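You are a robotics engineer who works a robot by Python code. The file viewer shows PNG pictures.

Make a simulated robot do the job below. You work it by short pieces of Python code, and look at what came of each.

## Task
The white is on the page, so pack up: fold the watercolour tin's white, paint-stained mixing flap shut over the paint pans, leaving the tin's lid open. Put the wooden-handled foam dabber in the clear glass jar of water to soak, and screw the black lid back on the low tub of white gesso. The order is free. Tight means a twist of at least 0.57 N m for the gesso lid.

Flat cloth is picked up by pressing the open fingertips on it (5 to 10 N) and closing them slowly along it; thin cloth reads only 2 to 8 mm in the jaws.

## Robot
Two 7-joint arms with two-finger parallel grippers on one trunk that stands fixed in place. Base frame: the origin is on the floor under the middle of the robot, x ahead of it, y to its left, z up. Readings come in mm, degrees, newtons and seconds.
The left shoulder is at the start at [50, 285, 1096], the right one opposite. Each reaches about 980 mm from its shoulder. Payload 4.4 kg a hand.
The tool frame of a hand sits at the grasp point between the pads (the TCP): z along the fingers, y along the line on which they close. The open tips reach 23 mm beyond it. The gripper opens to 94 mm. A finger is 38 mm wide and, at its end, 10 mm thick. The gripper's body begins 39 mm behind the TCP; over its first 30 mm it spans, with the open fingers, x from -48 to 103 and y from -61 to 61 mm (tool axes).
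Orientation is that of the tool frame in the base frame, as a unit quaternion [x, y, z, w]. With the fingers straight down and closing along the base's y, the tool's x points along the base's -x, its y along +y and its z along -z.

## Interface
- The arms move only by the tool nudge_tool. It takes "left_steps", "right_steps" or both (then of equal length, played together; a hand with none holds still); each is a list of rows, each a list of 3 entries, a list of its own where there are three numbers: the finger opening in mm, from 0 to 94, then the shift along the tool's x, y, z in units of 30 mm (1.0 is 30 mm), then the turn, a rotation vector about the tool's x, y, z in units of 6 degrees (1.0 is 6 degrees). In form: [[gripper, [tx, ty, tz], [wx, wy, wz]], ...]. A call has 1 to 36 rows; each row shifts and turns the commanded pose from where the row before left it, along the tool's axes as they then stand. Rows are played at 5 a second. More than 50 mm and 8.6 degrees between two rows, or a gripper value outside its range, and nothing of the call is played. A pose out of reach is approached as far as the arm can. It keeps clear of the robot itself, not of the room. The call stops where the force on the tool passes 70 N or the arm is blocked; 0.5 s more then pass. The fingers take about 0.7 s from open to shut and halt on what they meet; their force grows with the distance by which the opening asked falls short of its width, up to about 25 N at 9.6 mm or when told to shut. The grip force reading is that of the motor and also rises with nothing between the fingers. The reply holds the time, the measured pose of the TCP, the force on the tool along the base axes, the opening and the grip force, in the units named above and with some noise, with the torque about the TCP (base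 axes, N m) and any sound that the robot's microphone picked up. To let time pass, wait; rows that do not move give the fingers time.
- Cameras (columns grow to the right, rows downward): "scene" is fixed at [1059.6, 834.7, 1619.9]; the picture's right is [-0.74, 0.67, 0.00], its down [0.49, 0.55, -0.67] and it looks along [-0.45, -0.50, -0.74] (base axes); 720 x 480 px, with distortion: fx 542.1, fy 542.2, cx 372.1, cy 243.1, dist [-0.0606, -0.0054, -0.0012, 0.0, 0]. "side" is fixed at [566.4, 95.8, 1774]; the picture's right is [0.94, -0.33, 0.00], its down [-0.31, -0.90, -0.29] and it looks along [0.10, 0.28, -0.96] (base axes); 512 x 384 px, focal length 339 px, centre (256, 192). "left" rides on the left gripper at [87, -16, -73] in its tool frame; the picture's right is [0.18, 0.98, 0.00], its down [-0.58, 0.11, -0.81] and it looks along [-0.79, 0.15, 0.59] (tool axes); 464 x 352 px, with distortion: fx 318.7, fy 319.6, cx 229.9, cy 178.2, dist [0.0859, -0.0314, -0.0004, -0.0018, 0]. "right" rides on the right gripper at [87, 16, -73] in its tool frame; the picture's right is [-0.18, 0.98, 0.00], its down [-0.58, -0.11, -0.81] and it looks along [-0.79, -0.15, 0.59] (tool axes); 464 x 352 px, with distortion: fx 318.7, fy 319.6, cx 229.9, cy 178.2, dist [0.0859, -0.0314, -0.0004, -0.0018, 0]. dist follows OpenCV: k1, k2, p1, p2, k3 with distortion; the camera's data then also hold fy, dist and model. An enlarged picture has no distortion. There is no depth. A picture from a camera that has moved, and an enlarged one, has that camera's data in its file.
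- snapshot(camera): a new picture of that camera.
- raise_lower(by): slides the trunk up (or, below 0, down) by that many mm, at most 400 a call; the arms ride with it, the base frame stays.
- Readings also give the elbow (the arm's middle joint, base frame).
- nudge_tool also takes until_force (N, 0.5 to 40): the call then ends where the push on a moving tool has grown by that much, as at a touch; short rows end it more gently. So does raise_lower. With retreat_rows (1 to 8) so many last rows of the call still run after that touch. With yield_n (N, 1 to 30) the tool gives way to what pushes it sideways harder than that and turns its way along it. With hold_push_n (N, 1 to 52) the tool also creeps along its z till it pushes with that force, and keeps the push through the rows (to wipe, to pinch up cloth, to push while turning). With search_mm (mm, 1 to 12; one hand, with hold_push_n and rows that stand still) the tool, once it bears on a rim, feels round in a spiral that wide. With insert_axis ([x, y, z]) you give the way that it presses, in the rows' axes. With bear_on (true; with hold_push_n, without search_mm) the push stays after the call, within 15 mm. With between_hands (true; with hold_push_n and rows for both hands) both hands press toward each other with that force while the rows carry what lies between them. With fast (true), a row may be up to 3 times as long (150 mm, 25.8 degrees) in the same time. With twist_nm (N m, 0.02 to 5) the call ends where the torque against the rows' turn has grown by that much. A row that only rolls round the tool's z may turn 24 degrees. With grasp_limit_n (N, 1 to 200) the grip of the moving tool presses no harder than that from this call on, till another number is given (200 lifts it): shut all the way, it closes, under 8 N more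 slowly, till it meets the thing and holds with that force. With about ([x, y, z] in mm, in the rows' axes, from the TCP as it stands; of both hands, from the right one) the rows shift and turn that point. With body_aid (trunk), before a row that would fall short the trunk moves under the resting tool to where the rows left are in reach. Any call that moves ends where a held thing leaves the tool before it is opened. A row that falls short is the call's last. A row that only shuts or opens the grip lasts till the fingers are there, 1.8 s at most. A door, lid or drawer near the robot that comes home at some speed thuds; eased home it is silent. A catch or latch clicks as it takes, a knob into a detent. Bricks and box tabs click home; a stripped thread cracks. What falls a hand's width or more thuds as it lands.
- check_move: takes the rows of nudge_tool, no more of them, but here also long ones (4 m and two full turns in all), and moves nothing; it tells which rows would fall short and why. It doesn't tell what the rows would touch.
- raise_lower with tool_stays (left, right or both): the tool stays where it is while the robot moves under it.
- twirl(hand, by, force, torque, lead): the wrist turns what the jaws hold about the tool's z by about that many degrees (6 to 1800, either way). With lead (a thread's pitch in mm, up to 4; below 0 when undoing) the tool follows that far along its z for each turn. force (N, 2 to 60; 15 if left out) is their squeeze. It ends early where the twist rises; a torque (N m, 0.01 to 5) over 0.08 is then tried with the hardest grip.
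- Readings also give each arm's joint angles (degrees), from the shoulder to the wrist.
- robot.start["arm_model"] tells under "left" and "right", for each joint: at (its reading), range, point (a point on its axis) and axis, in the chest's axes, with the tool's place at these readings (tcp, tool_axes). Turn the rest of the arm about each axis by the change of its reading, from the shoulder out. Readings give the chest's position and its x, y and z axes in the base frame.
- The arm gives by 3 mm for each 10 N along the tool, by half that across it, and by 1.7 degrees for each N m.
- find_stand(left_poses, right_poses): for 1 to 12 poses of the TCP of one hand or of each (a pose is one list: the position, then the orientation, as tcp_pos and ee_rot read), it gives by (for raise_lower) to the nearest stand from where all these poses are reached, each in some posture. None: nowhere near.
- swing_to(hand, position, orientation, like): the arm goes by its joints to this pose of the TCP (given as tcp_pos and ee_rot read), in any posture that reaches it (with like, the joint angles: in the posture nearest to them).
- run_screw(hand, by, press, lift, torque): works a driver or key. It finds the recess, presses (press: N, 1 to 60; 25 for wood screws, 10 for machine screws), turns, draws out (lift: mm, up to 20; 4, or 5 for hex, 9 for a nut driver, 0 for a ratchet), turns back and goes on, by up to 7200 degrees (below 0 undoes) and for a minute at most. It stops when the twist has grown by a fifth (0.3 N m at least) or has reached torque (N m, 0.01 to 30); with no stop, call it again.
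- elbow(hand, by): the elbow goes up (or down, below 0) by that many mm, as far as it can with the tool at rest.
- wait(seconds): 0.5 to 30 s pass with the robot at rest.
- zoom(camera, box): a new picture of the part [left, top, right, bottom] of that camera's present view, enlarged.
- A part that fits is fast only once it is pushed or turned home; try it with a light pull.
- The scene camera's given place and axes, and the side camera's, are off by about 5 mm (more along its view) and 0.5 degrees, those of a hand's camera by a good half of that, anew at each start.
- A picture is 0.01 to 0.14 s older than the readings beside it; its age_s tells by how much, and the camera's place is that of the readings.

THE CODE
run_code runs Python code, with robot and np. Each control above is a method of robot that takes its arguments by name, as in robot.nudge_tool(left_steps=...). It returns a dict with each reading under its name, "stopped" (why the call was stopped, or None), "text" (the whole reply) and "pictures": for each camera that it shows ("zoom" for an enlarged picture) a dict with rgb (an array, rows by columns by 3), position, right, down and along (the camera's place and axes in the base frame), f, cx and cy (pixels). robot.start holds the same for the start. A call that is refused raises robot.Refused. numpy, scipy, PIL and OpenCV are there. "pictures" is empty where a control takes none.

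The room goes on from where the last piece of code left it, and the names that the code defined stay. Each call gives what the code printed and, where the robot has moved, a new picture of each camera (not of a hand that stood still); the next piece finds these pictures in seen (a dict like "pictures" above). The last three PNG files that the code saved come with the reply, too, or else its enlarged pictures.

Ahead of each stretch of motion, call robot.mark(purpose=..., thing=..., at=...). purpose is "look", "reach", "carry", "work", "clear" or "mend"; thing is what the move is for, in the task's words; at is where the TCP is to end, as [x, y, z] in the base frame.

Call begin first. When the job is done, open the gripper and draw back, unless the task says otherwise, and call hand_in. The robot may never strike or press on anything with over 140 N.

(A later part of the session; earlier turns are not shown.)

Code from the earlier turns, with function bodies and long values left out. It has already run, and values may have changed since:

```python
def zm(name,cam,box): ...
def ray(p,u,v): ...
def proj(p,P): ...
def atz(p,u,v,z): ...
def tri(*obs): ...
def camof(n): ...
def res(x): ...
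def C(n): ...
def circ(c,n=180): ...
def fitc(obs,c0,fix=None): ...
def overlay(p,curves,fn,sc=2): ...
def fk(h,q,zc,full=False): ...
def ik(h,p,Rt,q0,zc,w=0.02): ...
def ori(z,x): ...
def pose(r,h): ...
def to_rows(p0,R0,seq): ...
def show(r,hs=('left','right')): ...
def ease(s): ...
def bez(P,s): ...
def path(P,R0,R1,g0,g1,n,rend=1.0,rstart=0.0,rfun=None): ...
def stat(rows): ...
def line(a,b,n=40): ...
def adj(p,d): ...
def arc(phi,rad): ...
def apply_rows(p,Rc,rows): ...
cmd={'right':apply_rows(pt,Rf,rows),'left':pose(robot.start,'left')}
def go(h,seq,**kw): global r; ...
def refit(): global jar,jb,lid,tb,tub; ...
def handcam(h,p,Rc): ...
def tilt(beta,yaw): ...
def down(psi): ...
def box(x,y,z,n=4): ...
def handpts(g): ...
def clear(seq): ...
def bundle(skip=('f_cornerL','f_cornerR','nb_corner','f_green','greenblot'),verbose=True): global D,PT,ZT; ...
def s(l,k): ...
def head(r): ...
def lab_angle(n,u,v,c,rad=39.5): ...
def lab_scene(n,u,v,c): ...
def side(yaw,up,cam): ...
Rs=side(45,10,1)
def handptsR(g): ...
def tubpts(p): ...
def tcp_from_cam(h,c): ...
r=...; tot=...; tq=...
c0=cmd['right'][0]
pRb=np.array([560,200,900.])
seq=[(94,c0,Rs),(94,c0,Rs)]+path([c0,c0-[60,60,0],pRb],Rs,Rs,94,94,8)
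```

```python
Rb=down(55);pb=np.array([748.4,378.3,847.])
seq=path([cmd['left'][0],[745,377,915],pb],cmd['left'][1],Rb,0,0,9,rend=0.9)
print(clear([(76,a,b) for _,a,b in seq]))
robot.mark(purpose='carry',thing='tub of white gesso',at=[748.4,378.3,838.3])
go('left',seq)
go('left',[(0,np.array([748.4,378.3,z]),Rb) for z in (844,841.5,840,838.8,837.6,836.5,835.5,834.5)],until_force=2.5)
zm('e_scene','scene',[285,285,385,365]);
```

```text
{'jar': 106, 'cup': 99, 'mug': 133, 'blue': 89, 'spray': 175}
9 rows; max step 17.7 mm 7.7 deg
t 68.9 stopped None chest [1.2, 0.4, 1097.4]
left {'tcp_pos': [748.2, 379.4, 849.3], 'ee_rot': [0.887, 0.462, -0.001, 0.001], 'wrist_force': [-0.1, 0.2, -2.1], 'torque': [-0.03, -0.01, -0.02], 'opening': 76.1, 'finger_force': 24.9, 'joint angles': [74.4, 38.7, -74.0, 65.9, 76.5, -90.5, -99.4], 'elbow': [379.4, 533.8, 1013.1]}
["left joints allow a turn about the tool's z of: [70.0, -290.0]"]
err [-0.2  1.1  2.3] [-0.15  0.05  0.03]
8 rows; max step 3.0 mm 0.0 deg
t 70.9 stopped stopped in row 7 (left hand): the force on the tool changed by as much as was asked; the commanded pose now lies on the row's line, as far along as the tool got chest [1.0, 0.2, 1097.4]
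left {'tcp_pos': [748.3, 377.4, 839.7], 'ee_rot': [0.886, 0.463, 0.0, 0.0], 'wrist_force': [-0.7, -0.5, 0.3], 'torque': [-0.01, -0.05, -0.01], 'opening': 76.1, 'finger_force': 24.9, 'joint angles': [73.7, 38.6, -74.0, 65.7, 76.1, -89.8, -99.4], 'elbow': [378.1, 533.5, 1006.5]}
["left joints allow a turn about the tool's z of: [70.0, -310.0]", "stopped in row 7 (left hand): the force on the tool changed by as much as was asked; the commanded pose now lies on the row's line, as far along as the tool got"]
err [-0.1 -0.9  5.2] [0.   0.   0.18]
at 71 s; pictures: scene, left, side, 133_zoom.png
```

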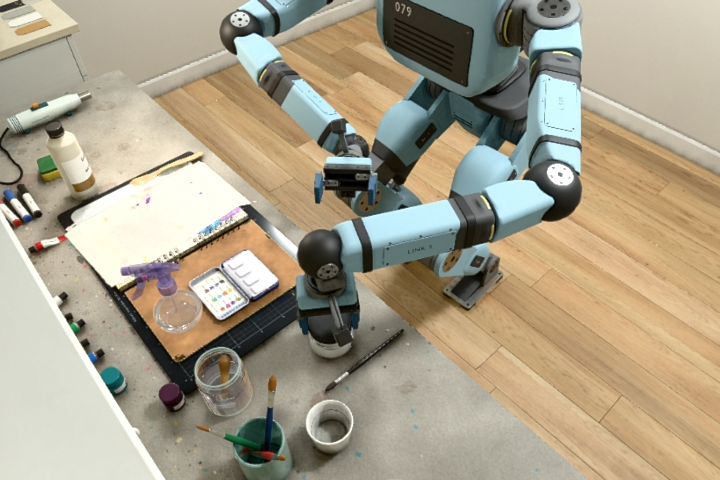

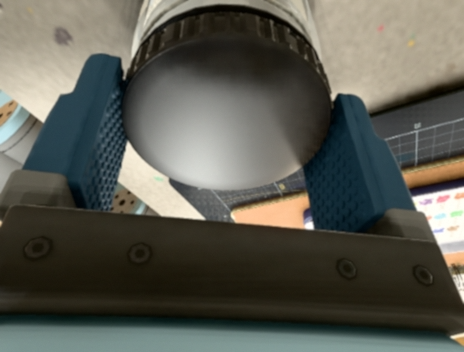

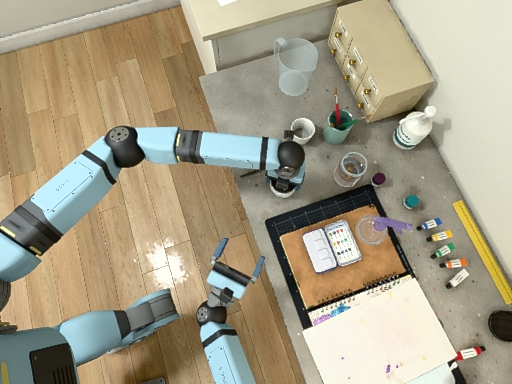

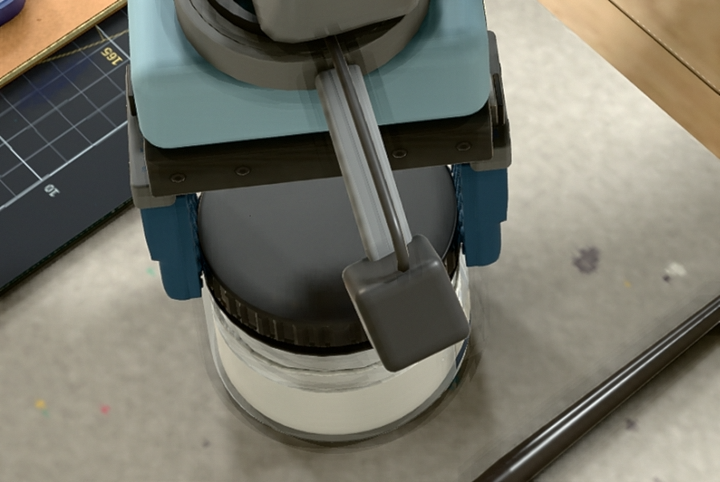

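```python
c0,Rc=cmd['left'];pe=np.array([620,470,975.])
seq=[(94,c0,Rc),(94,c0,Rc)]+path([c0,c0+[0,0,120],pe],Rc,Rc,94,94,9)
print(robot.check_move(left_steps=to_rows(*cmd['left'],seq))['text'])
robot.mark(purpose='clear',thing='black gesso lid',at=pe.tolist())
go('left',seq)
zm('e_scene','scene',[110,225,430,440]);zm('e_right','right',[190,0,430,150]);zm('e_side','side',[235,100,425,290]);
```

```text
every row is in reach
11 rows; max step 34.7 mm 0.0 deg
t 73.8 stopped None chest [-0.5, -0.2, 1095.4]
left {'tcp_pos': [618.8, 471.2, 972.6], 'ee_rot': [0.887, 0.463, 0.002, 0.001], 'wrist_force': [0.0, -0.1, 0.9], 'torque': [0.01, -0.02, 0.0], 'opening': 93.9, 'finger_force': 0.1, 'joint angles': [77.7, 61.2, -67.9, 91.9, 84.3, -101.2, -95.8], 'elbow': [265.7, 642.4, 1057.0]}
["left joints allow a turn about the tool's z of: [70.0, -270.0]"]
err [-1.2  1.2 -2.4] [ 0.   -0.26 -0.05]
at 74 s; pictures: scene, left, side, 137_zoom.png, 138_zoom.png, 139_zoom.png
```

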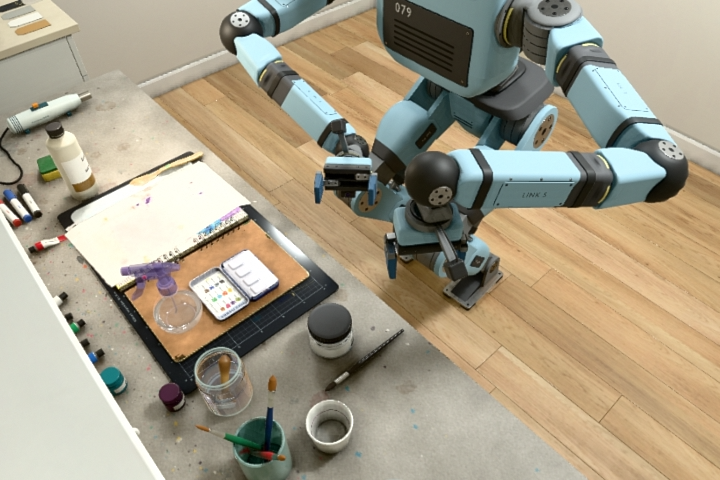

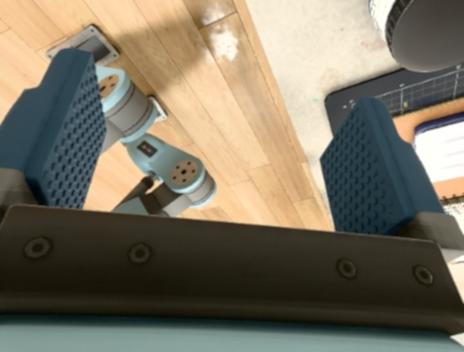

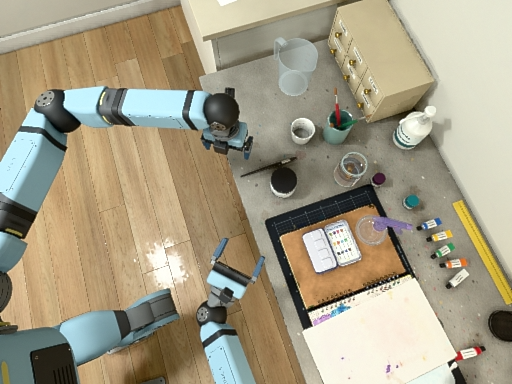

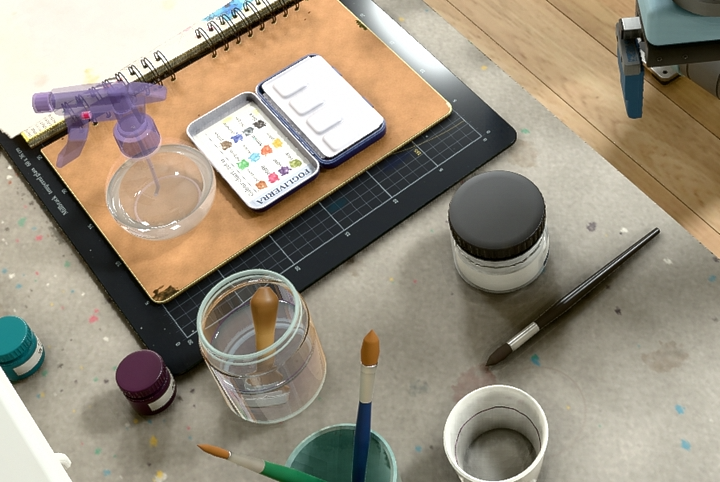

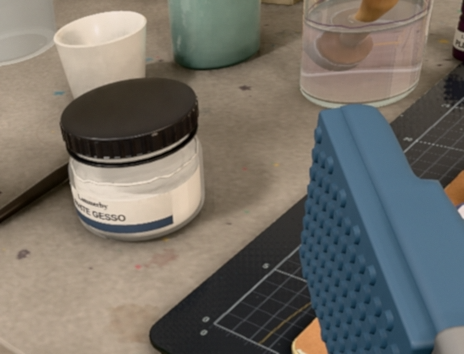

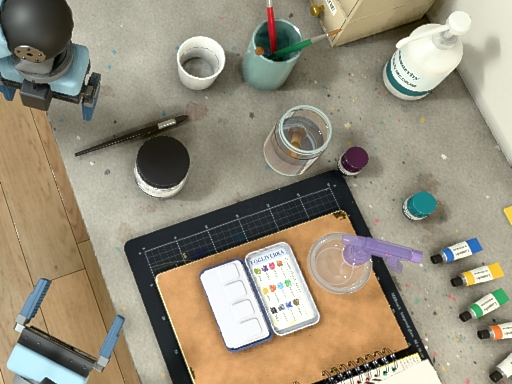

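```python
zm('v1_right','right',[205,20,305,115]);zm('v2_right','right',[325,0,425,75]);zm('v3_scene','scene',[175,335,275,425]);
```

```text
at 74 s; pictures: 141_zoom.png, 142_zoom.png, 143_zoom.png
```

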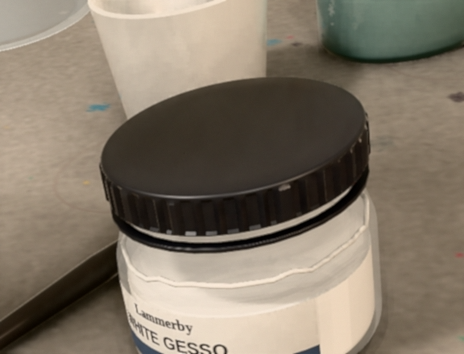

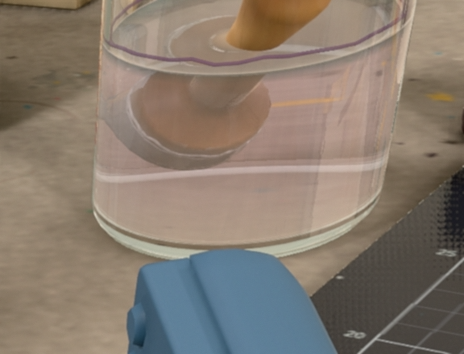

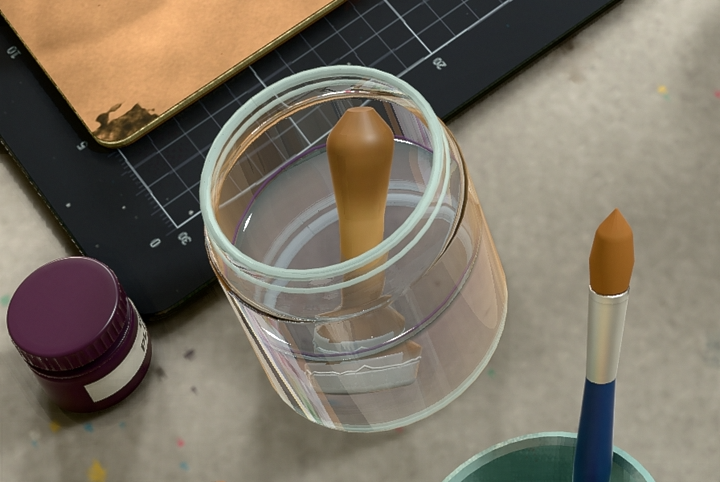

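Request:
hand_in()

```text
Handed in.
```

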